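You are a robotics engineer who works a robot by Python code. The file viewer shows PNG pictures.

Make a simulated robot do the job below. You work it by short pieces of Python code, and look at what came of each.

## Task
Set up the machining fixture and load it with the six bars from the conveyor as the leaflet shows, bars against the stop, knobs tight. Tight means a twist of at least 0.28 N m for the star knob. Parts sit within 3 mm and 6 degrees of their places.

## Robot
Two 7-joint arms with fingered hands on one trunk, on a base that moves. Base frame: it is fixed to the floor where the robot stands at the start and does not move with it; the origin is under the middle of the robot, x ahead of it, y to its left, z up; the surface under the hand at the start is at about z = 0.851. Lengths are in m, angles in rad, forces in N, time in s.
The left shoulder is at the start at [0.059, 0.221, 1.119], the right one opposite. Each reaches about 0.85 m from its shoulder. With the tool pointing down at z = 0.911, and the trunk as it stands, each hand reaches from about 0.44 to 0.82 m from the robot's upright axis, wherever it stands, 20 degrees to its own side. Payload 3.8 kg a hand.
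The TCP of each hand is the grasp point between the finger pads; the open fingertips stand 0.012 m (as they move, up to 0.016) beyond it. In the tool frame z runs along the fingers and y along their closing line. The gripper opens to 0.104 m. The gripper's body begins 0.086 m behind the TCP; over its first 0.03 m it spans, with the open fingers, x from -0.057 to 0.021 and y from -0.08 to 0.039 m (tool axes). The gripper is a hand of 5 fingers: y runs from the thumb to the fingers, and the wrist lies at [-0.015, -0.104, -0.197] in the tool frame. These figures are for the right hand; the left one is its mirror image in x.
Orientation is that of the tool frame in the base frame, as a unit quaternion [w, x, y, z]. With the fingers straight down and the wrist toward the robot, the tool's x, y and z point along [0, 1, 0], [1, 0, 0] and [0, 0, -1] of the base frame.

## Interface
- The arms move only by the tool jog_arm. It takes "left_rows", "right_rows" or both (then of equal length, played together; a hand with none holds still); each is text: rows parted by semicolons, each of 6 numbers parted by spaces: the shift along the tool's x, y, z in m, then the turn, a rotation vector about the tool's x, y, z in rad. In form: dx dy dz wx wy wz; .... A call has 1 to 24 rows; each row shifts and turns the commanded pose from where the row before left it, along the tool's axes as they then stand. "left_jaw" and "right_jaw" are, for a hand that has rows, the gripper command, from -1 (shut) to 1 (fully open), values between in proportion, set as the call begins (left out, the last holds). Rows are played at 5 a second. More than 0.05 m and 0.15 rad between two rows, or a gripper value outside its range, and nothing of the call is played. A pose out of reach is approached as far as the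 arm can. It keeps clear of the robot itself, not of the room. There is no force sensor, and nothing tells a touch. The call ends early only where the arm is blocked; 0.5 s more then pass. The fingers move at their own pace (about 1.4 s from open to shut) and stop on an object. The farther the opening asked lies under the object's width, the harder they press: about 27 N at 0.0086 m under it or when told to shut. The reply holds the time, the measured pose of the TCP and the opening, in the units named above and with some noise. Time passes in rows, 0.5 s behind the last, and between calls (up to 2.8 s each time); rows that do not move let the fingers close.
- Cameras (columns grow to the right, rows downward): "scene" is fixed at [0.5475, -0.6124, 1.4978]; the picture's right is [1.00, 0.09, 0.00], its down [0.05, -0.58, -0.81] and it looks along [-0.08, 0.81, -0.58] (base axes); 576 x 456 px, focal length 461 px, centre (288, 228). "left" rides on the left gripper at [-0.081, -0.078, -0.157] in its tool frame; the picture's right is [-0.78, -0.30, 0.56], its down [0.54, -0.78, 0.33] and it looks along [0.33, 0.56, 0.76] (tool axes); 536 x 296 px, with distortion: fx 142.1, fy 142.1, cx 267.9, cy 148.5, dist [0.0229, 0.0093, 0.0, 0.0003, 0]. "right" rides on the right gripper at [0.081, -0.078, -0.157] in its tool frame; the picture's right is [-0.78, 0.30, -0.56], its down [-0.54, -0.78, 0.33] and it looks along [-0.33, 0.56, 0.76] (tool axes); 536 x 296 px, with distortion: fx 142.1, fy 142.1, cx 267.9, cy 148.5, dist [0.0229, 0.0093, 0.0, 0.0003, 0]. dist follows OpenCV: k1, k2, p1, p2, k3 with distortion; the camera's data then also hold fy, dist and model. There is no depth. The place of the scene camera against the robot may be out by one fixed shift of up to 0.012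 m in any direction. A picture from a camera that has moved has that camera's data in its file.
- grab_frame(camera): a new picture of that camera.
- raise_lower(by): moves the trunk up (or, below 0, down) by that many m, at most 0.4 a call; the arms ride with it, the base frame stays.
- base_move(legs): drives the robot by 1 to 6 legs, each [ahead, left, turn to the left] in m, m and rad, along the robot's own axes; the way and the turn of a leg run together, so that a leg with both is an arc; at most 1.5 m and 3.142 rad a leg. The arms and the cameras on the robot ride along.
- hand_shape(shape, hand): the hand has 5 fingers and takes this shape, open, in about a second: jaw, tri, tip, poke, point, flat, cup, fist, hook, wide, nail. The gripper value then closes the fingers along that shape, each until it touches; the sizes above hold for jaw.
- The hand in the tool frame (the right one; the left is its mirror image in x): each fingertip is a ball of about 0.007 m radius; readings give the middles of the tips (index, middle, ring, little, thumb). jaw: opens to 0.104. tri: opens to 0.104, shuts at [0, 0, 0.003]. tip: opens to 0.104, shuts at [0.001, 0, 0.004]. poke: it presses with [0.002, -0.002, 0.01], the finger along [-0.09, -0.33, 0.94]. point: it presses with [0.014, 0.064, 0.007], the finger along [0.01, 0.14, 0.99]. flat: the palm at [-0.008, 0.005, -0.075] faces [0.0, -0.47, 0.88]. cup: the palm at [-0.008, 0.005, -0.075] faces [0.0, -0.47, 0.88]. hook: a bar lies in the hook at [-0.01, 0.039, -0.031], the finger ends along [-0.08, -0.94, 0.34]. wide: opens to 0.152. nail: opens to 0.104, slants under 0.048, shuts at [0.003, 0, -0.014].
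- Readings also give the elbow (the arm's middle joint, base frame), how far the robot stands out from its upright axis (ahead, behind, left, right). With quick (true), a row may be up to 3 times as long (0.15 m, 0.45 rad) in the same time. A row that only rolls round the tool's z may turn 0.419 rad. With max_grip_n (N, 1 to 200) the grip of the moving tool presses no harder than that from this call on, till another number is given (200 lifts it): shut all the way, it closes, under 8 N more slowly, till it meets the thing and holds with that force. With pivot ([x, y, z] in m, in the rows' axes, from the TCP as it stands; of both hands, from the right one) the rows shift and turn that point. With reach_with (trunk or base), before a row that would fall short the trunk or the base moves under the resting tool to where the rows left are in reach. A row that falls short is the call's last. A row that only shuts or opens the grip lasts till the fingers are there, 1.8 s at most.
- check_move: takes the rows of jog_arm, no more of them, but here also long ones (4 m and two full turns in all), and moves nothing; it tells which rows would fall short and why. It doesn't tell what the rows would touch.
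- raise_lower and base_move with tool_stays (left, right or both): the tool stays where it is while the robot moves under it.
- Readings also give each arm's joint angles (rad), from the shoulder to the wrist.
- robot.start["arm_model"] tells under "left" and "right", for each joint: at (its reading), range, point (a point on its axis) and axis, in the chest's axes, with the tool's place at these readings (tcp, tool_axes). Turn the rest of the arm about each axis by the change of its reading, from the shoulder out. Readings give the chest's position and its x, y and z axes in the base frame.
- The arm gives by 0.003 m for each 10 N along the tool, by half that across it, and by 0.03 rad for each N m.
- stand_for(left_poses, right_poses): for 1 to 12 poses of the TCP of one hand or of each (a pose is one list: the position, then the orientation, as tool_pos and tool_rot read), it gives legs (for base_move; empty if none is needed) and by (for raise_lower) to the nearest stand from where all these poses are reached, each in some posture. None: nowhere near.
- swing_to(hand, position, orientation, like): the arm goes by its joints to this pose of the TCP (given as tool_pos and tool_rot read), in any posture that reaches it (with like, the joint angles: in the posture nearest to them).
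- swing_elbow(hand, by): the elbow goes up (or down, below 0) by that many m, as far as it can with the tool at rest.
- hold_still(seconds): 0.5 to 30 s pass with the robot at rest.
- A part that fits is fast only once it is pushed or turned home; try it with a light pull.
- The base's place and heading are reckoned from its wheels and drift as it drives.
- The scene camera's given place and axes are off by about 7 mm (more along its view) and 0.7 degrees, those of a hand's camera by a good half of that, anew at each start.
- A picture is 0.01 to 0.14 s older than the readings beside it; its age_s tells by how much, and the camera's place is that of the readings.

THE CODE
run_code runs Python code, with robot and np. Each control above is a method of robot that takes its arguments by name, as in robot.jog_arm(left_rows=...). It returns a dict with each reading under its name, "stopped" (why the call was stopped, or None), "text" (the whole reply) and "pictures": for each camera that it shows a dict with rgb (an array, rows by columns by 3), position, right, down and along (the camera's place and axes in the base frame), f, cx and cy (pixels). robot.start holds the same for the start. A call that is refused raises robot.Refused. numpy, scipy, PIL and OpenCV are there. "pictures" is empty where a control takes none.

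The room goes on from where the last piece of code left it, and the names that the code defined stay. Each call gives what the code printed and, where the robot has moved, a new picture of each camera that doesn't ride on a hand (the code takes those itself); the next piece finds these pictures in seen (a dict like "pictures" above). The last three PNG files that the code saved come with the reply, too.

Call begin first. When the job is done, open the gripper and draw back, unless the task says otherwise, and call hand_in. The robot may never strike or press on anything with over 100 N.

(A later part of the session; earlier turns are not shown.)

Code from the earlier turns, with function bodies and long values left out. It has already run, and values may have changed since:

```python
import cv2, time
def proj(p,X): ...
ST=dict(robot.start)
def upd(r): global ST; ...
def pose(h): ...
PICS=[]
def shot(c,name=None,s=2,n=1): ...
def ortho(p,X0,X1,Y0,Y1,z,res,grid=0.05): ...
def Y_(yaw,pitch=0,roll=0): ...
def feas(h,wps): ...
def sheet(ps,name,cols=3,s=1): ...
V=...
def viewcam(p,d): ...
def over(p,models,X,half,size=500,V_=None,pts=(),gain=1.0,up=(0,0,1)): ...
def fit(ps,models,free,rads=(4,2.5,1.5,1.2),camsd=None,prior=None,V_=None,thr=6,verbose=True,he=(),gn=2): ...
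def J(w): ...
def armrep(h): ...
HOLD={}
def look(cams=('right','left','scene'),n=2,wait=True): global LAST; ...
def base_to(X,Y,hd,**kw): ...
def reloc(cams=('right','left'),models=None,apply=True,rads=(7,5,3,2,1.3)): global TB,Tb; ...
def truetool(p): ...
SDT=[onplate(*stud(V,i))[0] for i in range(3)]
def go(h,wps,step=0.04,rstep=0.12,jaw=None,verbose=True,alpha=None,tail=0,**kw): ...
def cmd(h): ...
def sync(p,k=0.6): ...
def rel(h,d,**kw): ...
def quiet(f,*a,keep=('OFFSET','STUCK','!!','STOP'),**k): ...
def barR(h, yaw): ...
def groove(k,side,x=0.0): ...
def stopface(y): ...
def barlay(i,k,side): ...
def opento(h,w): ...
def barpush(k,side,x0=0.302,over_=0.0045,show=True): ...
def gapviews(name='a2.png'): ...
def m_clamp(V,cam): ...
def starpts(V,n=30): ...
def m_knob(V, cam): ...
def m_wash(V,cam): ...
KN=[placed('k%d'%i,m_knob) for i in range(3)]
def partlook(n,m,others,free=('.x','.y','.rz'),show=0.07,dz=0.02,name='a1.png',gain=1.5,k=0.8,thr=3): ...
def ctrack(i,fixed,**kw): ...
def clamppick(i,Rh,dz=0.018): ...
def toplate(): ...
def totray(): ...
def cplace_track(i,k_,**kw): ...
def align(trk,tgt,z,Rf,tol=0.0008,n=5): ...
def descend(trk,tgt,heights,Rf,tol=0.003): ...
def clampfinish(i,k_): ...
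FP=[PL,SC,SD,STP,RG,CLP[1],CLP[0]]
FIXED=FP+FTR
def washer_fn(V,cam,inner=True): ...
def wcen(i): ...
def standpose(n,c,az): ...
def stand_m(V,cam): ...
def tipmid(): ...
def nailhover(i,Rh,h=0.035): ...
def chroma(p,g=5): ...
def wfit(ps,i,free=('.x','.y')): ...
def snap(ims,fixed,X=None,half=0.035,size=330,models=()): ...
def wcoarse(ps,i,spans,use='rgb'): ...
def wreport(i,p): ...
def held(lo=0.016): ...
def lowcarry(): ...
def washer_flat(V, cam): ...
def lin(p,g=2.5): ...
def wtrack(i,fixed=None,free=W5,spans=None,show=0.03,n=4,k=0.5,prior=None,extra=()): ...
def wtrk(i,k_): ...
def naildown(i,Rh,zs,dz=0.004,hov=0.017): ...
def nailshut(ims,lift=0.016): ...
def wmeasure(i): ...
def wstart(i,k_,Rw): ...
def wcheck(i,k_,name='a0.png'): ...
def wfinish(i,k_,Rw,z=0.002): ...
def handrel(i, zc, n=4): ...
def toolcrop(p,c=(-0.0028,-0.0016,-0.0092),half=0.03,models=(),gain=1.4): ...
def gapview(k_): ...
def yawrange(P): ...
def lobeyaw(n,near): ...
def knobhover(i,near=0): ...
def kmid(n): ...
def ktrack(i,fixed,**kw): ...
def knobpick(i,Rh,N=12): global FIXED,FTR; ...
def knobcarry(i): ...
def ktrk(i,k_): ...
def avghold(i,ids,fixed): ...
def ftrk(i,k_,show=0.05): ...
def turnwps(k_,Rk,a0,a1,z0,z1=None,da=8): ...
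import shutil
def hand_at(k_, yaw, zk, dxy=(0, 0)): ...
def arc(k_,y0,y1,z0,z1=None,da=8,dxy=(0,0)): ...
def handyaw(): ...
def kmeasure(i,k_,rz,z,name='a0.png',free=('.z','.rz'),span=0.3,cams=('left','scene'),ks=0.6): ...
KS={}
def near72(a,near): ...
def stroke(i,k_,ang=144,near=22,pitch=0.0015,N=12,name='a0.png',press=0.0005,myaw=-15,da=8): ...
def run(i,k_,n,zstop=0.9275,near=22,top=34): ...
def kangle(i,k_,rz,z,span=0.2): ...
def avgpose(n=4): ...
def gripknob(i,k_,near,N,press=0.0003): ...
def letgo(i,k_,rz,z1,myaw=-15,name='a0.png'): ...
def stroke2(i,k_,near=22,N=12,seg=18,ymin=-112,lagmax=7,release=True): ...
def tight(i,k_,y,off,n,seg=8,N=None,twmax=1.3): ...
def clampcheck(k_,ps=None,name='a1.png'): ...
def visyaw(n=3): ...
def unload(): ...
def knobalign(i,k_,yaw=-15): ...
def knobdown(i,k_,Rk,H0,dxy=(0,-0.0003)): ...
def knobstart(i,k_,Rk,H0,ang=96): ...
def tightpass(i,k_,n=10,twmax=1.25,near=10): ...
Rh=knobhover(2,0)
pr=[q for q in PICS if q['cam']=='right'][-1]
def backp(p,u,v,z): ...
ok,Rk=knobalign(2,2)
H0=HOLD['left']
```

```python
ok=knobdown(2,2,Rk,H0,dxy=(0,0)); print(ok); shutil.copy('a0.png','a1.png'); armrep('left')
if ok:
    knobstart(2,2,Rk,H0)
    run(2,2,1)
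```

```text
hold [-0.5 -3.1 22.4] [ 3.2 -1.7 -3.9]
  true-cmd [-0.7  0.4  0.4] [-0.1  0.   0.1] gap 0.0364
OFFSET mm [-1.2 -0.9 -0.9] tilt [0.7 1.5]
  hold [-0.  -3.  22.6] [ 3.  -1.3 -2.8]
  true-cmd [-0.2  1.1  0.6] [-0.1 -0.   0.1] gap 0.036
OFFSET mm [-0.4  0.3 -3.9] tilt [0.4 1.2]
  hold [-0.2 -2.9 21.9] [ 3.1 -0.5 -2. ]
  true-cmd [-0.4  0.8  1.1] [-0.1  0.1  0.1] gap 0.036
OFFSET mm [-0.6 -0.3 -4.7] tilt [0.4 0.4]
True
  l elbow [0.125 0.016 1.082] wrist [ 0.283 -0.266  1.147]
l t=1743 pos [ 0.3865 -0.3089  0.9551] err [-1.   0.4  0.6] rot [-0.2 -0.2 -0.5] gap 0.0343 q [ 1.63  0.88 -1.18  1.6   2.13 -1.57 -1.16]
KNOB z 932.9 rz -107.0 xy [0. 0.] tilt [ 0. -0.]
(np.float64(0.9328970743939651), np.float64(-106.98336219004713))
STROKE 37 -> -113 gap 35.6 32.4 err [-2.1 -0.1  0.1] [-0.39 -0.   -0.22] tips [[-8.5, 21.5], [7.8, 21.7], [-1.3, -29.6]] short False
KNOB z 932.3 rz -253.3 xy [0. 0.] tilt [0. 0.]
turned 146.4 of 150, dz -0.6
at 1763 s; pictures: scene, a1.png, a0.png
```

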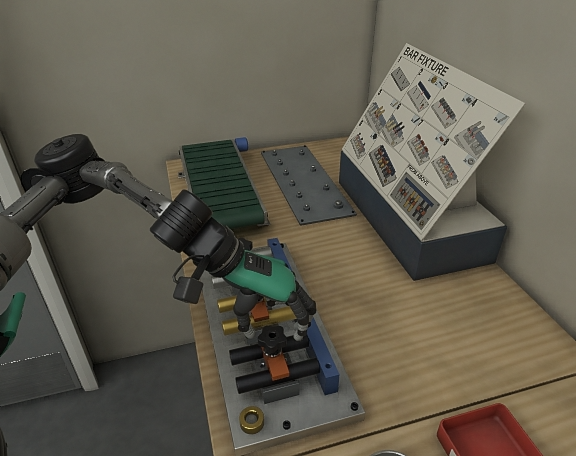

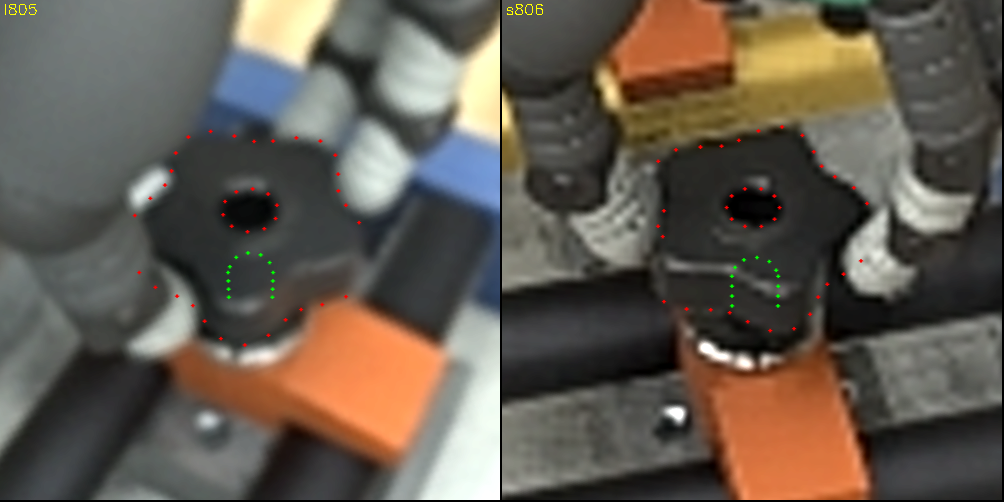

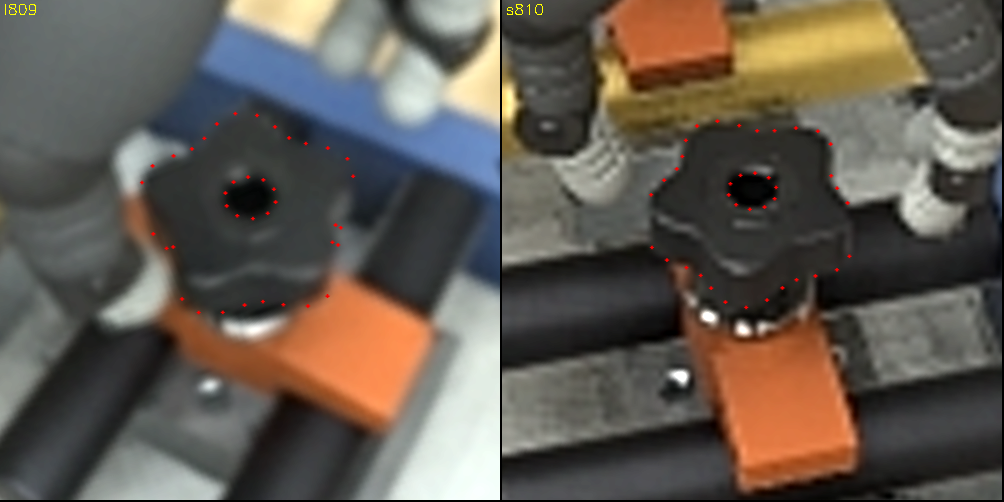

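```python
run(2,2,8,zstop=0.9281); armrep('left')
```

```text
STROKE 35 -> -113 gap 34.9 33.1 err [-1.9  1.3 -0.2] [-0.71  0.13 -0.11] tips [[-8.3, 20.7], [7.8, 22.9], [-1.7, -27.9]] short False
KNOB z 931.5 rz -396.9 xy [0. 0.] tilt [ 0. -0.]
turned 143.6 of 148, dz -0.7
STROKE 35 -> -113 gap 35.9 35.1 err [-1.2  1.8 -1.1] [-0.16  0.27 -0.23] tips [[-9.3, 22.4], [9.2, 23.7], [0.1, -28.0]] short False
KNOB z 931.1 rz -540.9 xy [0. 0.] tilt [0. 0.]
turned 143.9 of 148, dz -0.5
STROKE 35 -> -113 gap 36.5 34.9 err [-1.7  1.8 -0.8] [-0.52  0.3   0.  ] tips [[-9.4, 22.8], [8.4, 23.4], [-1.5, -27.8]] short False
KNOB z 930.4 rz -684.8 xy [0. 0.] tilt [0. 0.]
turned 143.9 of 148, dz -0.6
STROKE 35 -> -113 gap 38.1 35.9 err [-1.5  1.3 -0. ] [-0.33 -0.14  0.24] tips [[-9.0, 21.6], [7.5, 23.4], [-0.9, -28.1]] short False
KNOB z 929.8 rz -827.2 xy [0. 0.] tilt [ 0. -0.]
turned 142.4 of 148, dz -0.7
STROKE 37 -> -113 gap 37.5 34.8 err [-2.8  2.  -1.1] [-0.33 -0.15 -0.22] tips [[-9.1, 22.5], [8.9, 22.7], [-0.9, -28.6]] short False
KNOB z 929.3 rz -973.0 xy [0. 0.] tilt [0. 0.]
turned 145.9 of 150, dz -0.4
STROKE 35 -> -113 gap 34.2 33.7 err [-3.9  0.5  0.6] [-0.33 -0.15 -0.22] tips [[-9.5, 22.1], [10.0, 23.0], [-1.9, -27.6]] short False
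KNOB z 928.6 rz -1115.1 xy [0. 0.] tilt [ 0. -0.]
turned 142.0 of 148, dz -0.7
STROKE 37 -> -113 gap 35.9 33.7 err [-2.3  0.8 -0.1] [-0.37  0.36 -0.46] tips [[-9.4, 21.8], [8.9, 22.7], [-0.5, -27.4]] short False
KNOB z 928.0 rz -1261.9 xy [0. 0.] tilt [0. 0.]
turned 146.9 of 150, dz -0.6
stop
  l elbow [0.113 0.015 1.151] wrist [ 0.285 -0.265  1.158]
at 1857 s; pictures: scene, a0.png
```

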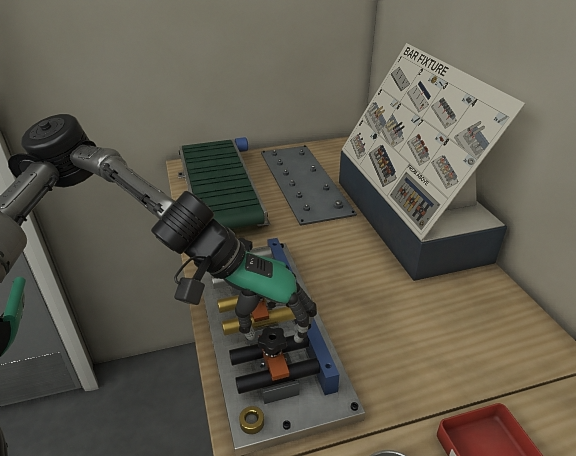

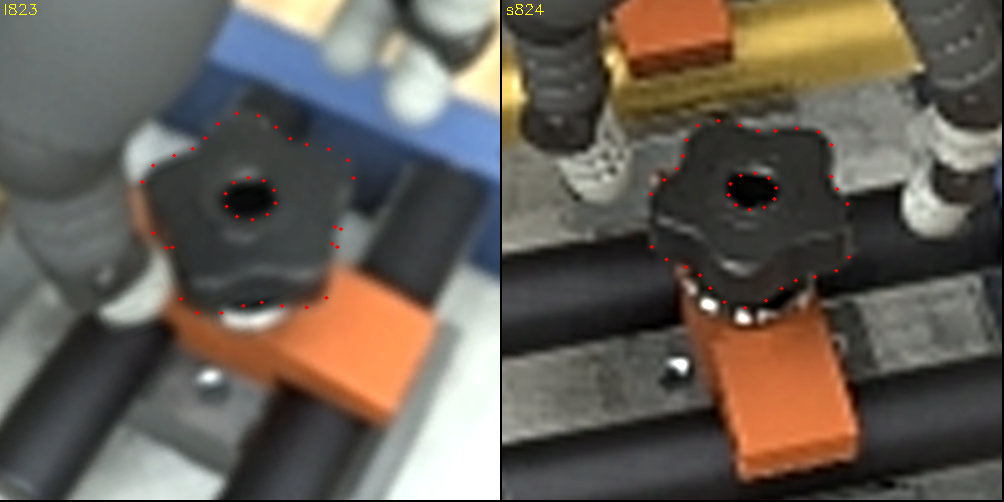

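```python
for j in range(4):
    st=stroke2(2,2,lagmax=8)
    if st[0]: break
print(st,KS[2])
if st[0]: letgo(2,2,KS[2][1],KS[2][0]); clampcheck(2,name=None)
```

```text
grip at 34.1 knob -1259.2
 yaw 16 knob step 17.5 lag 0.5 wrist -0.03 gap 34.1 [[-9.2, 22.4], [9.2, 23.0], [-0.4, -28.1]]
 yaw -2 knob step 20.2 lag -1.7 wrist -0.21 gap 34.1 [[-9.2, 22.4], [9.2, 23.0], [-0.4, -28.1]]
 yaw -20 knob step 19.9 lag -3.7 wrist -0.05 gap 34.2 [[-9.3, 20.6], [8.4, 23.9], [0.8, -27.9]]
 yaw -38 knob step 16.3 lag -2.0 wrist -0.02 gap 34.3 [[-9.3, 20.6], [8.4, 23.9], [-0.2, -28.1]]
 yaw -56 knob step 16.6 lag -0.6 wrist -0.33 gap 34.3 [[-9.3, 20.6], [8.4, 23.9], [-0.2, -28.1]]
 yaw -74 knob step 18.1 lag -0.6 wrist -0.32 gap 34.3 [[-9.3, 20.6], [8.4, 23.9], [-1.4, -29.1]]
 yaw -92 knob step 14.8 lag 2.6 wrist -0.44 gap 34.4 [[-9.3, 20.6], [8.4, 23.7], [-1.3, -27.7]]
 yaw -110 knob step 14.7 lag 6.0 wrist -0.17 gap 34.1 [[-9.3, 20.6], [8.4, 23.7], [0.5, -27.8]]
KNOB z 927.3 rz -1401.1 xy [0. 0.] tilt [0. 0.]
grip at 38.9 knob -1399.5
 yaw 21 knob step 16.3 lag 1.7 wrist -0.19 gap 32.8 [[-8.8, 21.5], [9.3, 22.0], [-0.8, -30.2]]
 yaw 3 knob step 20.1 lag -0.4 wrist 0.10 gap 32.4 [[-8.4, 19.5], [9.3, 22.0], [-0.1, -28.5]]
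 yaw -15 knob step 18.3 lag -0.7 wrist 0.15 gap 32.4 [[-8.4, 19.5], [9.3, 22.0], [-0.1, -28.5]]
 yaw -33 knob step 14.7 lag 2.6 wrist -0.10 gap 32.5 [[-8.4, 19.5], [9.3, 22.0], [-0.7, -29.9]]
 yaw -51 knob step 17.5 lag 3.1 wrist 0.08 gap 32.5 [[-8.4, 19.5], [8.6, 20.3], [-1.4, -31.0]]
 yaw -69 knob step 17.3 lag 3.8 wrist 0.70 gap 32.3 [[-8.4, 19.5], [8.6, 20.3], [-0.9, -29.4]]
 yaw -87 knob step 10.5 lag 11.3 wrist 0.48 gap 32.2 [[-8.9, 20.7], [8.6, 20.3], [-1.9, -28.4]]
(True, np.float64(-87.13314180071939), np.float64(-1438.349089370706)) (np.float64(0.9267641974422005), np.float64(-1514.2090604573318))
KNOB z 927.0 rz -1514.1 xy [0. 0.] tilt [ 0. -0.]
OFFSET mm [-0.   0.1  0.2] deg [0.93 0.55 0.88]
at 1899 s; pictures: scene, a1.png, a0.png
```

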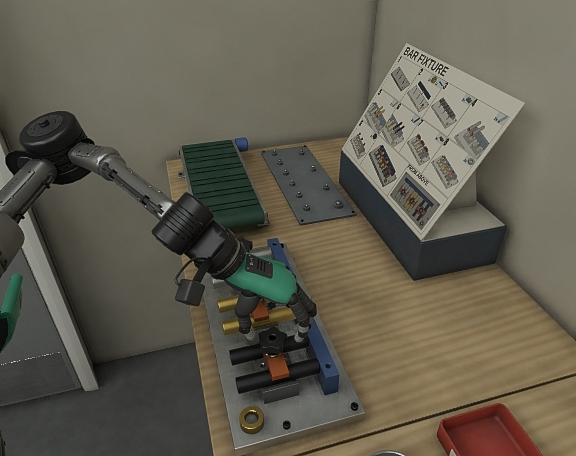

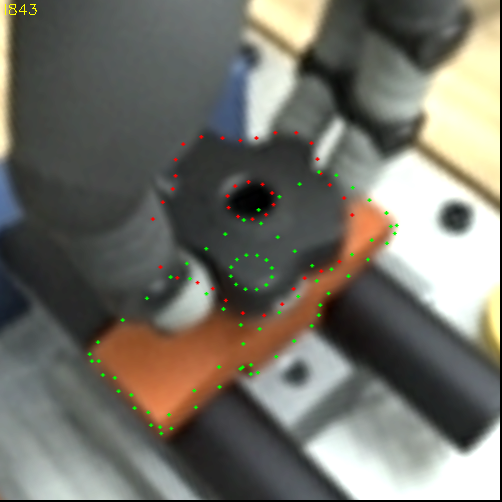

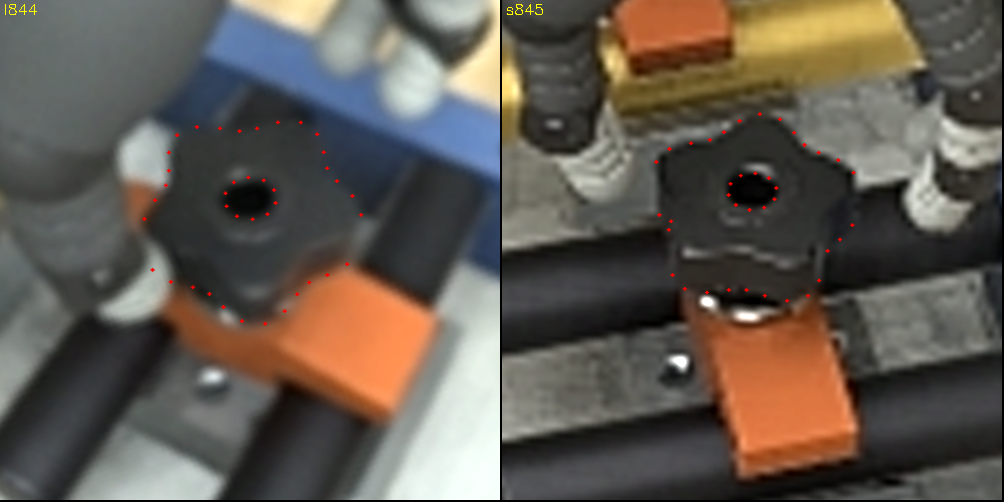

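```python
tightpass(2,2,n=9,twmax=1.2)
```

```text
yaw -2 knob step 0.6 lag -0.6 wrist -0.30 (vis -0.13) gap 30.1 [[-9.2, 20.3], [10.0, 22.3], [-0.1, -29.0]] [-0.2 -1.5 -0.7]
 yaw -12 knob step 3.5 lag 6.0 wrist 0.53 (vis 0.73) gap 29.6 [[-9.1, 19.9], [8.8, 21.1], [-2.8, -28.2]] [-0.4 -0.3  0.3]
 yaw -22 knob step 11.0 lag 5.0 wrist 0.65 (vis 0.82) gap 28.5 [[-9.1, 19.9], [8.8, 21.1], [-0.3, -28.1]] [-1.7 -1.1 -0.7]
 yaw -32 knob step 9.2 lag 5.8 wrist 0.83 (vis 0.99) gap 28.5 [[-9.1, 19.9], [8.8, 21.1], [-0.3, -29.2]] [-1.8 -1.2 -0.7]
 yaw -42 knob step 9.6 lag 6.2 wrist 0.79 (vis 0.90) gap 28.5 [[-9.1, 19.9], [8.8, 21.1], [-0.9, -29.2]] [ 0.1 -1.1 -0.5]
 yaw -52 knob step 8.9 lag 7.3 wrist 0.74 (vis 0.75) gap 27.9 [[-9.0, 19.1], [10.6, 21.1], [-0.9, -29.2]] [-1.5 -2.9  0.3]
 yaw -62 knob step 6.7 lag 10.7 wrist 1.06 (vis 0.96) gap 27.8 [[-9.0, 19.1], [10.6, 21.1], [-1.4, -27.9]] [-1.4 -0.6  0.5]
 yaw -72 knob step 4.4 lag 16.2 wrist 0.74 (vis 0.87) gap 27.8 [[-6.7, 19.2], [10.6, 21.1], [-1.6, -28.0]] [-2.9  0.2  0.7]
 yaw -82 knob step 9.5 lag 16.7 wrist 1.13 (vis 1.31) gap 28.6 [[-10.0, 19.0], [7.2, 19.5], [-3.5, -29.4]] [-3.  -1.9  0.3]
 yaw -92 knob step 9.4 lag 17.3 wrist 1.12 (vis 1.31) gap 28.6 [[-9.5, 19.7], [6.9, 19.4], [-3.9, -29.5]] [-2.7 -1.6  0.4]
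UNLOAD loaded 1.12 (vis 1.35) free -0.15 (vis 0.16) -> 0.74 / 0.69 N m
KNOB z 927.0 rz -1586.6 xy [0. 0.] tilt [ 0. -0.]
OFFSET mm [-0.2 -0.   0.2] deg [0.93 0.55 0.6 ]
at 1952 s; pictures: scene, a1.png, a0.png
```

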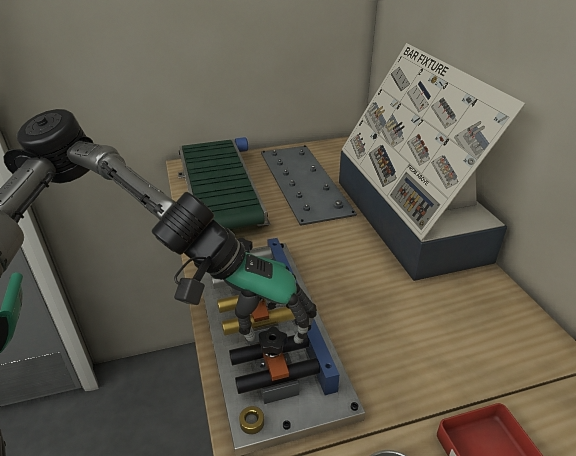

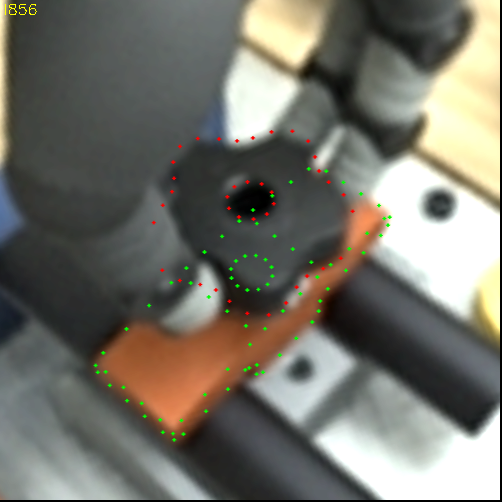

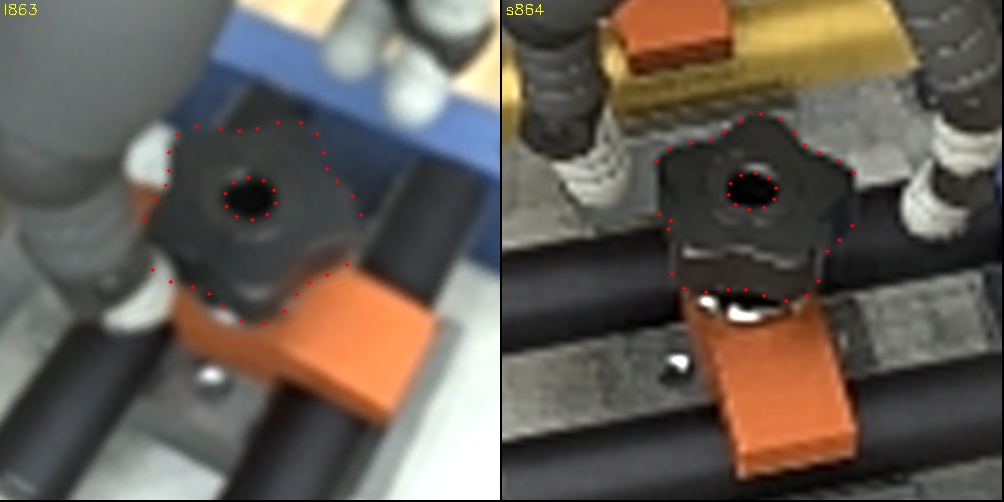

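```python
tightpass(2,2,n=3,twmax=1.2)
FP.append(KN[2]); FIXED.append(KN[2])
rel('left',[0,0,0.06],step=0.015)
go('left',[([0.47,-0.33,1.02],Y_(-50))],step=0.03)
def gapview(k_):
    wp=([0.533,SDT[k_][1]-0.08,1.0],Y_(-90))
    if not feas('left',[wp]): return None
    go('left',wp,verbose=False,step=0.03)
    p=look(('left',),n=5)[0]; fit([p],FP,[],rads=(3,1.5),camsd=(0.0015,0.002),thr=4,verbose=False); sync(p,0.7); q=viewcam(p,p['d']); GV.append(p)
    return ortho(q,0.30,0.49,SDT[k_][1]-0.06,SDT[k_][1]+0.06,0.9,0.00025,grid=0.05)
GV=[]
ims=[im for im in (gapview(2),gapview(1),gapview(0)) if im is not None]
sheet(ims[::-1],'a0.png')
```

```text
yaw -3 knob step -0.7 lag 0.7 wrist -0.05 (vis 0.01) gap 28.6 [[-9.9, 19.3], [9.9, 22.8], [0.2, -28.7]] [ 0.4 -3.2  0.9]
 yaw -13 knob step 4.3 lag 6.4 wrist 0.49 (vis 0.87) gap 27.9 [[-9.0, 18.4], [10.0, 20.8], [-3.2, -28.8]] [-0.3 -1.8  1.8]
 yaw -23 knob step -1.6 lag 18.0 wrist 1.31 (vis 1.41) gap 28.1 [[-9.0, 19.0], [8.2, 20.4], [-3.2, -29.2]] [-0.9 -2.   2.3]
UNLOAD loaded 1.31 (vis 1.42) free 0.01 (vis 0.19) -> 0.75 / 0.72 N m
KNOB z 926.9 rz -1589.3 xy [0. 0.] tilt [ 0. -0.]
OFFSET mm [-0.1  0.3  0.2] deg [0.94 0.54 0.25]
l t=1979 pos [ 0.3937 -0.31    1.0223] err [ 1.5 -0.6  0.1] rot [ 0.1  0.1 -0.1] gap 0.0556 q [ 2.41  1.08 -1.84  2.17  1.45 -1.19  0.9 ]
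l t=1981 pos [ 0.4684 -0.3294  1.0187] err [-1.6  0.6 -1.3] rot [-0.1 -0.   0.2] gap 0.0556 q [ 2.19  0.88 -1.75  1.67  1.9  -1.04 -0.09]
  true-cmd [ 0.9 -0.6 -0.7] [0.3 0.3 0.2] gap 0.0556
  true-cmd [ 0.4 -1.  -0.9] [ 0.2  0.1 -0.1] gap 0.0556
  true-cmd [1.6 1.2 1.5] [-0.1 -0.1  0.2] gap 0.0556
at 1987 s; pictures: scene, a1.png, a0.png
```

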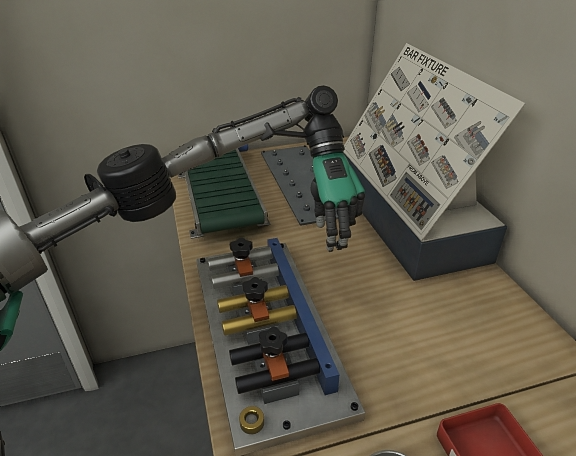

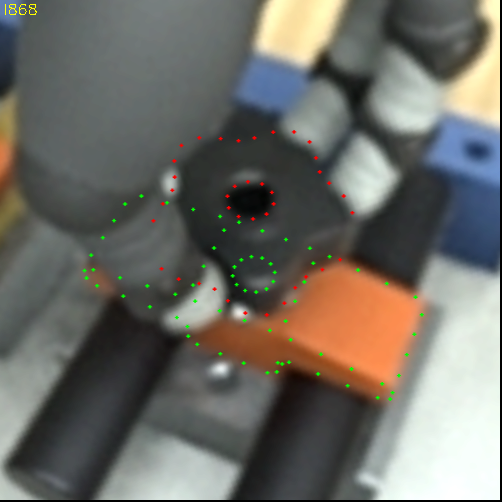

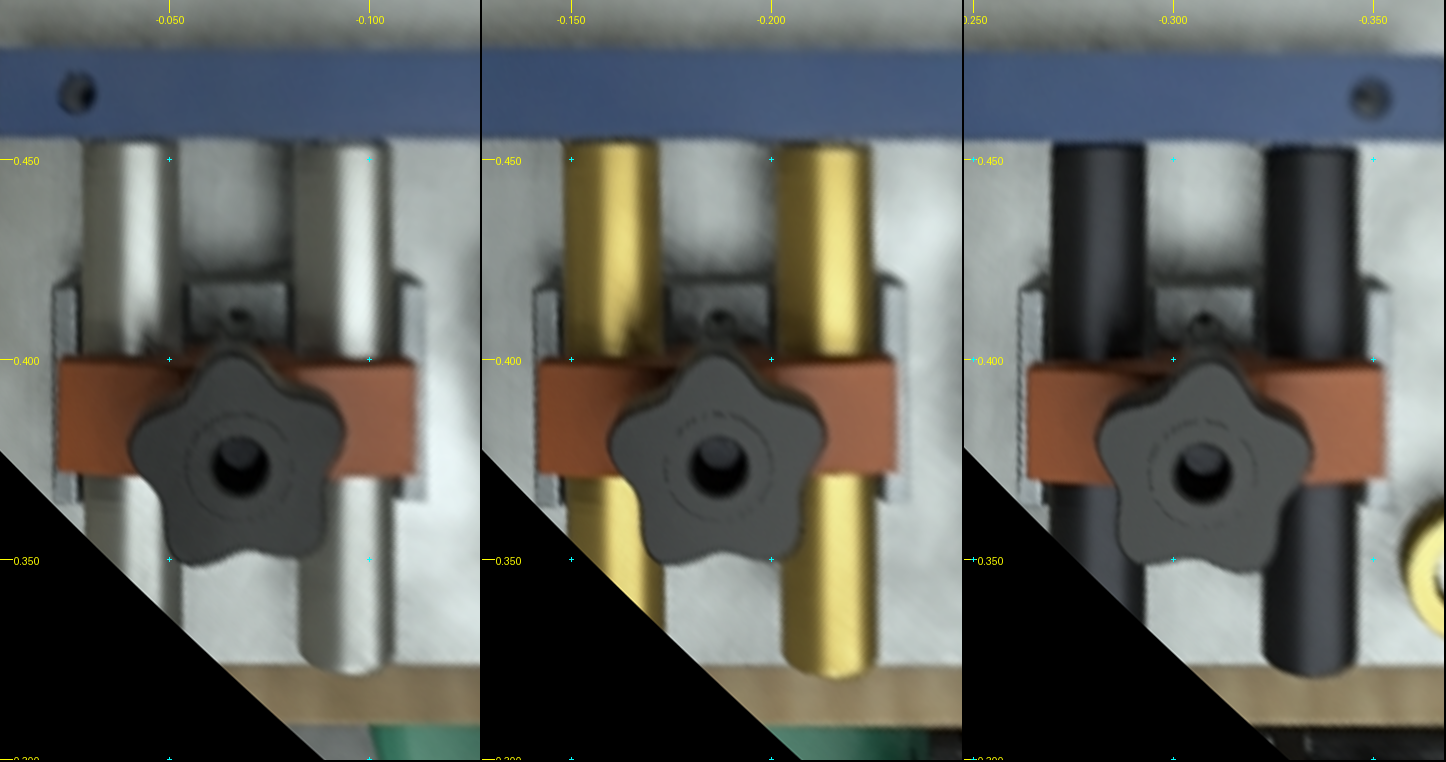

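```python
ims=[];GV2=[]
go('left',([0.537,SDT[0][1]-0.08,1.0],Y_(-90)),verbose=False)
for k_ in(0,1,2):
    wp=([0.537,SDT[k_][1]-0.08,0.905],Y_(-90))
    if not feas('left',[wp]): continue
    go('left',wp,verbose=False,step=0.02)
    p=look(('left',),n=6)[0]; fit([p],FP,[],rads=(3,1.5),camsd=(0.0015,0.002),thr=4,verbose=False); sync(p,0.7); q=viewcam(p,p['d']); GV2.append(q); print(q['position'])
    ims.append(ortho(q,0.435,0.475,SDT[k_][1]-0.05,SDT[k_][1]+0.05,0.906,0.0001,grid=0.01))
go('left',([0.537,SDT[2][1]-0.08,1.02],Y_(-90)),verbose=False,step=0.02)
sheet(ims,'a0.png',cols=1)
xs=np.arange(0.448,0.4621,0.001)
for k_,q in enumerate(GV2):
    for s_ in(1,-1):
        Y=groove(k_,s_)[1]; uv=proj(q,np.c_[xs,0*xs+Y,0*xs+0.906]).astype(np.float32)
        v=cv2.remap(q['rgb'].astype(np.float32),uv[None,:,0],uv[None,:,1],cv2.INTER_LINEAR)[0]; print(k_,s_,'R',v[:,0].round().astype(int),'B',v[:,2].round().astype(int))
```

```text
true-cmd [-0.8  0.  -0.7] [ 0.2 -0.2 -0.1] gap 0.0556
[ 0.455  -0.0689  1.0597]
  true-cmd [0.1 0.4 0.6] [ 0.   0.  -0.1] gap 0.0556
[ 0.4573 -0.1882  1.0596]
  true-cmd [-0.8  0.1  0.4] [-0.   0.   0.3] gap 0.0556
[ 0.4558 -0.3102  1.0603]
0 1 R [156 154 154 153 153 151 106  64  58  55  54  55  54  54  55] B [157 155 155 154 154 152 107  76  89  98  99 100 100  99  99]
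0 -1 R [213 211 209 207 203 161  87  76  82  77  74  75  74  74  72] B [218 216 213 210 206 164  94  94 113 118 120 121 120 121 120]
1 1 R [222 219 218 217 215 196 102  73  70  66  65  65  65  64  65] B [115 113 111 111 112 108  50  72 107 116 118 118 117 116 116]
1 -1 R [242 240 239 238 200 110 102 115  92  84  83  82  80  79  78] B [134 132 130 135 116  59  90 133 128 128 130 129 129 129 129]
2 1 R [62 62 61 61 61 50 24 61 73 70 70 69 70 70 70] B [ 70  70  68  69  68  57  40  98 123 124 124 124 124 124 124]
2 -1 R [69 68 67 68 60 38 70 97 85 82 81 82 82 82 82] B [ 78  77  76  75  67  48  89 132 132 134 134 135 135 135 135]
at 1997 s; pictures: scene, a0.png
```

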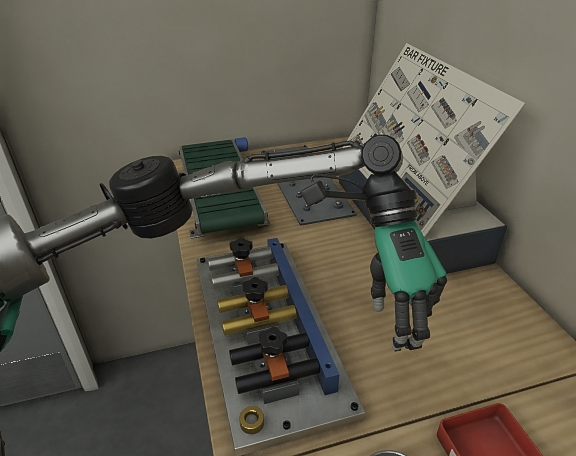

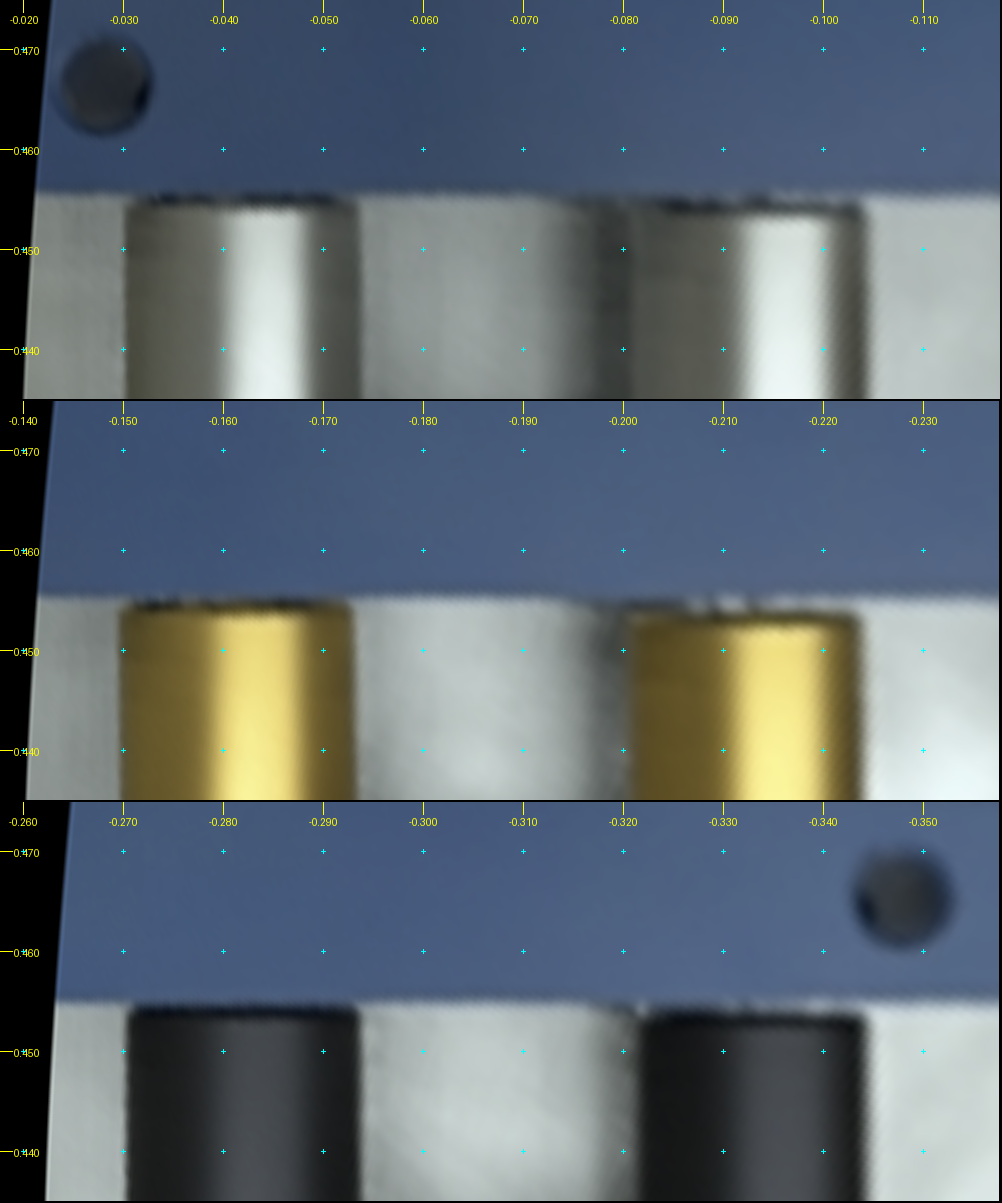

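```python
def pushposes(k,side,over_=0.006,roll=20):
    T=groove(k,side); xe=stopface(T[1])-V['bln']; Rh=Y_(-90,0,roll); tip=np.array([0.009,0.011,0.004])
    A=np.array([xe-0.007-0.011,T[1],T[2]+0.001])-Rh@tip; B=np.array([xe-0.007+over_,T[1],T[2]+0.001])-Rh@tip
    return A,B,Rh
for k_ in(1,2,0):
    A,B,Rh=pushposes(k_,-1); print(k_,A,B,feas('left',[([0.40,A[1],1.02],Y_(-90)),(np.r_[A[:2],0.99],Rh),(A,Rh),(B,Rh)]))
    # curled finger points (tool frame) against the knob's near edge
    for nm,pt in(('little tip',[0.036,-0.008,-0.061]),('little PIP',[0.048,0.02,-0.035]),('ring PIP',[0.03,0.03,-0.033]),('body',[0.057,0.0,-0.086])):
        print('   ',nm,(B+Rh@pt-np.r_[SDT[k_][:2],0.945]).round(3))
print(KS)
```

```text
1 [ 0.2974 -0.2037  0.896 ] [ 0.3144 -0.2037  0.896 ] True
    little tip [-0.062 -0.008  0.021]
    little PIP [-0.042 -0.036  0.   ]
    ring PIP [-0.058 -0.046 -0.008]
    body [-0.051 -0.016  0.051]
2 [ 0.2972 -0.3237  0.896 ] [ 0.3142 -0.3237  0.896 ] True
    little tip [-0.062 -0.008  0.021]
    little PIP [-0.042 -0.036  0.   ]
    ring PIP [-0.058 -0.046 -0.008]
    body [-0.051 -0.016  0.051]
0 [ 0.2977 -0.0836  0.896 ] [ 0.3147 -0.0836  0.896 ] True
    little tip [-0.062 -0.008  0.021]
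    little PIP [-0.042 -0.036  0.   ]
    ring PIP [-0.058 -0.046 -0.008]
    body [-0.051 -0.016  0.051]
{0: (np.float64(0.9265066000985756), np.float64(-1509.6749478973404)), 1: (np.float64(0.926226758880009), np.float64(-1651.0371294766599)), 2: (np.float64(0.9268972511197935), np.float64(-1589.3148617185038))}
at 1997 s; pictures: scene
```

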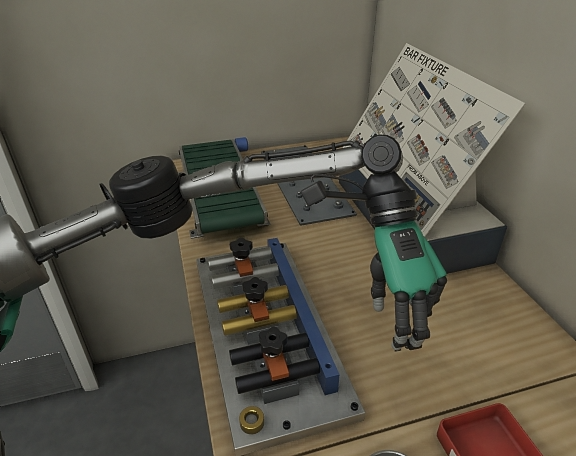

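```python
TIGHT={i:KS[i][1] for i in KS}
def dropmark(i):
    global FP,FIXED
    FP=[m for m in FP if m is not KN[i]]; FIXED=[m for m in FIXED if m is not KN[i]]
def overknob(i,k_,yaw):
    z=KS[i][0]; p0,R0_=cmd('left'); hy=handyaw()
    wps=[(np.r_[p0[:2],max(p0[2],1.01)],R0_),hand_at(k_,hy,z+0.06)]+arc(k_,hy,yaw,z+0.06,z+0.05)
    r=go('left',wps,step=0.025,rstep=0.145,jaw=J(0.056),max_grip_n=200,verbose=False); assert not r['short']; opento('left',0.056)
    go('left',hand_at(k_,yaw,z+0.02),step=0.01,verbose=False)
    p=look(('left',),n=2)[0]; fit([p],FP,[],rads=(3,1.5),camsd=(0.0015,0.002),thr=4,verbose=False); sync(p,0.7)
def ease(i,k_,ang=120):
    dropmark(i); z,rz=KS[i]; y0=near72(rz,-75); overknob(i,k_,y0)
    y0=gripknob(i,k_,-75,27); y1=y0+ang
    r=go('left',arc(k_,y0,y0+30,z-0.0003,da=5)+arc(k_,y0+30,y1,z-0.0003,z+0.0002),step=0.02,rstep=0.145,alpha=0); assert not r['short']
    letgo(i,k_,rz+ang-6,z+0.0005); print('eased by',KS[i][1]-TIGHT[i]); clampcheck(k_,name=None)
def push2(k_,sides=(1,-1),over_=0.006):
    rel('left',[0,0,0.05],step=0.015,verbose=False); ims=[]
    for j,side in enumerate(sides):
        A,B,Rh=pushposes(k_,side,over_)
        wps=([(np.r_[0.36,A[1],1.02],Y_(-55))] if j==0 else [])+[(np.r_[A[:2],0.985],Rh)]
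        assert feas('left',wps+[(A,Rh),(B,Rh)])
        r=go('left',wps,step=0.02,jaw=J(0.010),verbose=False); assert not r['short']; opento('left',0.010)
        r=go('left',(A,Rh),step=0.015,verbose=False); assert not r['short']
        ps=look(('left',)); fit(ps,FP,[],rads=(3,1.5),camsd=(0.0015,0.002),thr=4,verbose=False); sync(ps[0],0.8)
        go('left',(B,Rh),step=0.003,alpha=0); ps=look(('left','scene')); fit(ps,FP,[],rads=(3,1.5),camsd=(0.0015,0.002),thr=4,verbose=False)
        print('PUSH true-cmd',((truetool(ps[0])[0]-B)*1e3).round(1),ST['left_fingertips'][1])
        ims+=[over(p,[],groove(k_,side)+[-0.04,0,0.02],0.08,gain=1.3,size=450) for p in ps]
        go('left',[(B+[-0.014,0,0],Rh),(np.r_[B[0]-0.017,B[1],0.985],Rh)],step=0.015,alpha=0,verbose=False)
    sheet(ims,'a1.png',cols=2)
    go('left',([0.33,cmd('left')[0][1],1.02],Y_(-90)),step=0.02,verbose=False)
ease(0,1)
push2(1)
```

```text
true-cmd [ 1.5  2.9 -0.7] [ 0.1  0.1 -0.3] gap 0.0556
l t=2010 pos [ 0.3903 -0.1827  0.9502] err [-0.6  3.6  1.1] rot [-0.1 -0.2  0.4] gap 0.0279 q [ 1.99  1.11 -1.58  2.19  1.07 -1.89  1.84]
KNOB z 926.7 rz -1394.4 xy [0. 0.] tilt [0. 0.]
eased by 115.29526945615112
OFFSET mm [ 0.3  0.9 -0.4] deg [0.33 0.38 1.29]
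  true-cmd [0.3 0.3 1.4] [-0.1 -0.1  0.1] gap 0.011
l t=2024 pos [ 0.3091 -0.1504  0.8958] err [-5.5 -0.8 -0.2] rot [ 0.   0.2 -0.2] gap 0.01 q [ 1.88  1.77 -1.64  2.18  2.09 -1.08 -1.4 ]
PUSH true-cmd [-4.9 -1.2  0.9] [0.0083, 0.0098, 0.0034]
  true-cmd [-0.2 -0.   0.4] [-0.1 -0.   0.1] gap 0.0104
l t=2032 pos [ 0.3094 -0.2041  0.8962] err [-5.1 -0.5  0.3] rot [ 0.   0.3 -0.3] gap 0.0106 q [ 1.78  1.68 -1.55  2.27  2.01 -0.98 -1.22]
PUSH true-cmd [-3.4 -1.1 -0.2] [0.0094, 0.0112, 0.0024]
at 2037 s; pictures: scene, a0.png, a1.png
```

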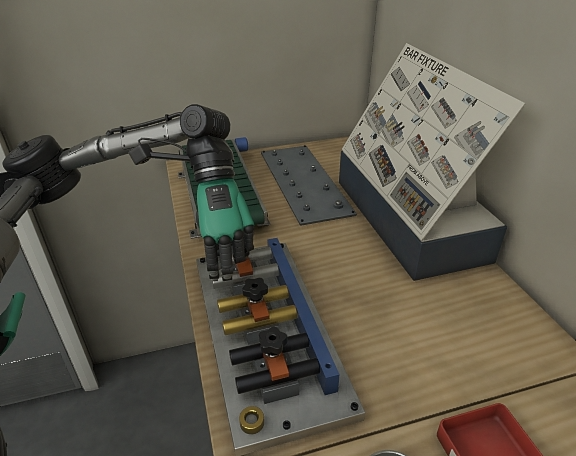

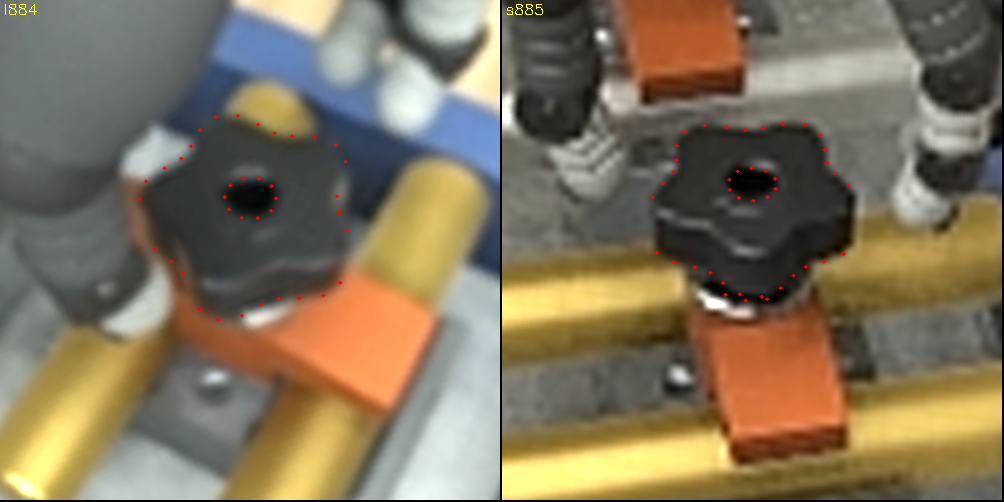

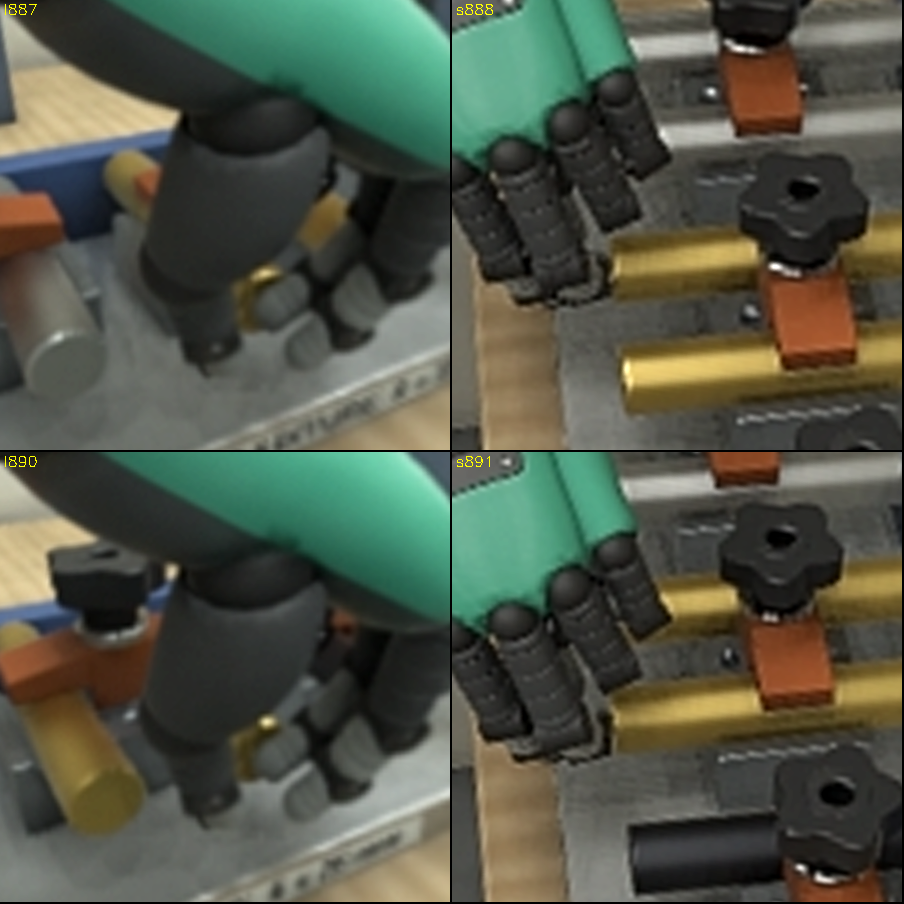

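```python
def closeview(k_):
    p0,R0_=cmd('left'); Y=SDT[k_][1]-0.08
    wps=[(np.r_[p0[:2],max(p0[2],1.015)],R0_),([0.47,(p0[1]+Y)/2,1.015],Y_(-60)),([0.537,Y,1.01],Y_(-90)),([0.537,Y,0.905],Y_(-90))]
    assert feas('left',wps); r=go('left',wps,verbose=False,step=0.025,jaw=J(0.056),max_grip_n=200); assert not r['short']
    p=look(('left',),n=6)[0]; fit([p],FP,[],rads=(3,1.5),camsd=(0.0015,0.002),thr=4,verbose=False); sync(p,0.7); q=viewcam(p,p['d'])
    go('left',([0.537,Y,1.015],Y_(-90)),verbose=False,step=0.025)
    return ortho(q,0.440,0.470,SDT[k_][1]-0.05,SDT[k_][1]+0.05,0.906,0.0001,grid=0.01)
def retighten(i,k_,extra=17,near=15):
    for it in range(3):
        z,rz=KS[i]; need=rz-TIGHT[i]
        if need<4: break
        y0=near72(rz,near)
        if it==0: overknob(i,k_,-15); KS[i]=quiet(kmeasure,i,k_,rz,z,name=None,keep=('KNOB',))
        y0=gripknob(i,k_,near,27); ang=min(need+extra,y0+105)
        r=go('left',arc(k_,y0,y0-ang,z-0.0003,z-0.0003-0.0015*need/360,da=7),step=0.02,rstep=0.145,alpha=0,verbose=False); assert not r['short']
        R=pose('left')[1]; ye=np.degrees(np.arctan2(R[1,1],R[0,1]))-(y0-ang)
        a,p=kangle(i,k_,rz-ang+(extra if ang>need else 8),z-0.0015*need/360,span=0.25)
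        upd(robot.jog_arm(left_rows='0 0 0 0 0 0',left_jaw=J(0.056))); R=pose('left')[1]; yf=np.degrees(np.arctan2(R[1,1],R[0,1]))-(y0-ang)
        print('hand %.0f -> %.0f, wrist %.2f free %.2f -> %.2f N m'%(y0,y0-ang,ye,yf,np.radians(ye-yf)/0.03))
        letgo(i,k_,a,z-0.0015*need/360); print('short of the earlier tight angle by %.1f'%(KS[i][1]-TIGHT[i]))
    clampcheck(k_,name=None)
ims=[closeview(1)]
retighten(0,1)
ims.append(closeview(1)); sheet(ims,'a1.png',cols=1)
```

```text
true-cmd [ 1.5 -0.3 -1.5] [0.1 0.2 0.1] gap 0.0528
  true-cmd [-1.4  0.4 -0.7] [-0.1 -0.   0.1] gap 0.0528
KNOB z 926.8 rz -1394.2 xy [0. 0.] tilt [0. 0.]
hand 46 -> -86, wrist 0.66 free -0.28 -> 0.55 N m
KNOB z 926.7 rz -1507.3 xy [0. 0.] tilt [ 0. -0.]
short of the earlier tight angle by 2.4
OFFSET mm [ 0.3  0.8 -0.4] deg [0.33 0.38 1.22]
  true-cmd [ 0.4 -0.8  2.2] [0.1 0.1 0.1] gap 0.056
at 2071 s; pictures: scene, a0.png, a1.png
```

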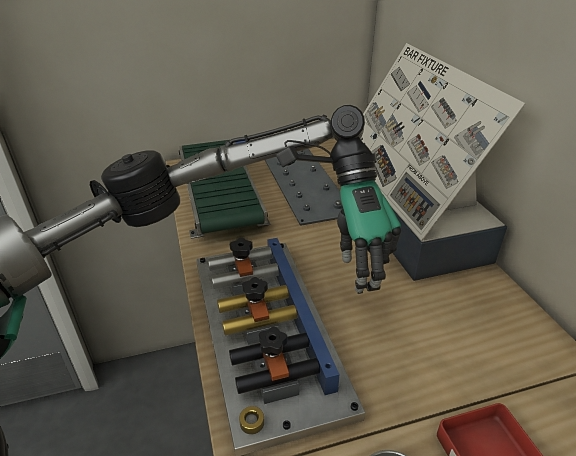

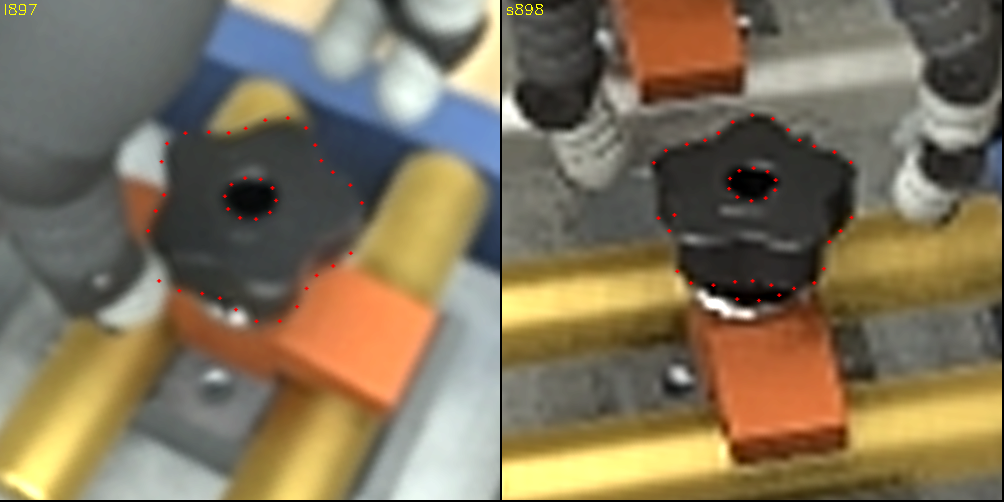

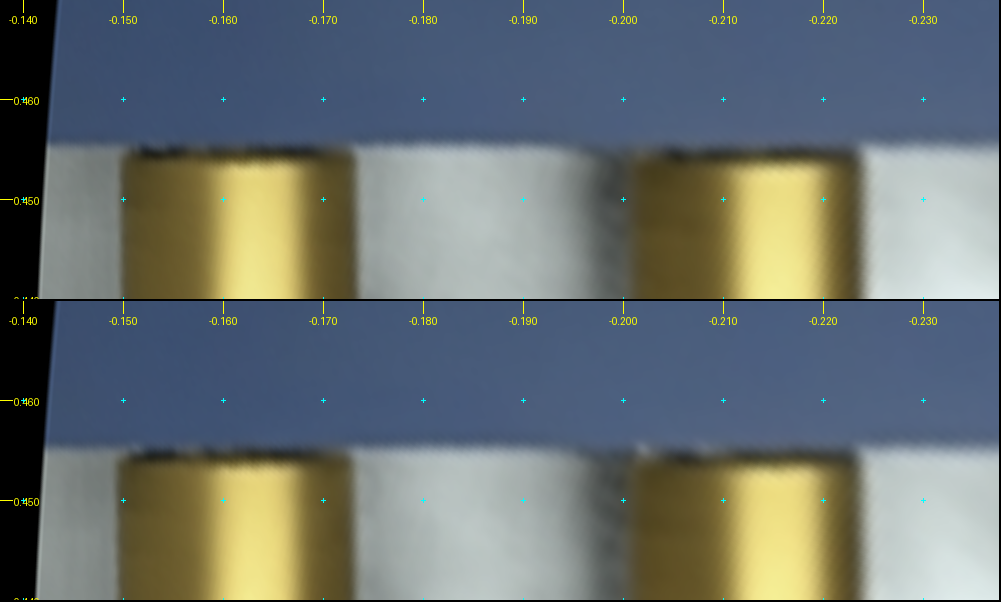

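```python
FP.append(KN[0]); FIXED.append(KN[0])
go('left',([0.47,-0.29,1.02],Y_(-75)),step=0.025,verbose=False)
ease(2,2,ang=116)
push2(2)
shutil.copy('a1.png','a2.png')
go('left',([0.37,-0.32,1.02],Y_(-50)),step=0.025,verbose=False)
retighten(2,2)
sheet([closeview(2)],'a1.png',cols=1)
```

```text
true-cmd [ 0.3  0.6 -0.6] [ 0.1  0.2 -0.3] gap 0.056
l t=2083 pos [ 0.3911 -0.3016  0.9498] err [0.4 5.  0.3] rot [ 0.1 -0.4  0.3] gap 0.0265 q [ 2.05  0.78 -1.66  2.15  1.14 -1.85  1.95]
KNOB z 927.3 rz -1479.1 xy [0. 0.] tilt [ 0. -0.]
eased by 110.18898522466611
OFFSET mm [-0.  -0.2  0.2] deg [0.94 0.54 0.28]
  true-cmd [ 1.2  0.7 -0. ] [-0.1  0.   0.3] gap 0.0123
l t=2096 pos [ 0.3103 -0.2704  0.8955] err [-4.  -0.8 -0.5] rot [ 0.4  0.3 -0.7] gap 0.0119 q [ 1.71  1.53 -1.47  2.36  1.85 -0.92 -0.95]
PUSH true-cmd [-5.9 -2.4 -0.1] [0.0089, 0.0111, 0.0029]
  true-cmd [-1.6  0.2  0.3] [ 0.3  0.1 -0.1] gap 0.0125
l t=2104 pos [ 0.3084 -0.3242  0.8948] err [-5.8 -0.5 -1.2] rot [-0.2  0.6 -0.2] gap 0.0126 q [ 1.66  1.36 -1.43  2.39  1.68 -0.89 -0.7 ]
PUSH true-cmd [-6.6 -0.4 -2.1] [0.0077, 0.0118, 0.0039]
  true-cmd [-2.  -0.7 -1.9] [-0.3 -0.1  0.4] gap 0.0547
KNOB z 927.3 rz -1478.8 xy [0. 0.] tilt [ 0. -0.]
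hand 33 -> -94, wrist 0.98 free -0.28 -> 0.74 N m
KNOB z 926.9 rz -1586.6 xy [0. 0.] tilt [ 0. -0.]
short of the earlier tight angle by 2.8
OFFSET mm [-0.2  0.2  0.2] deg [0.93 0.55 0.51]
  true-cmd [0.1 0.6 0.1] [-0.   0.1 -0.1] gap 0.0558
at 2137 s; pictures: scene, a2.png, a0.png, a1.png
```

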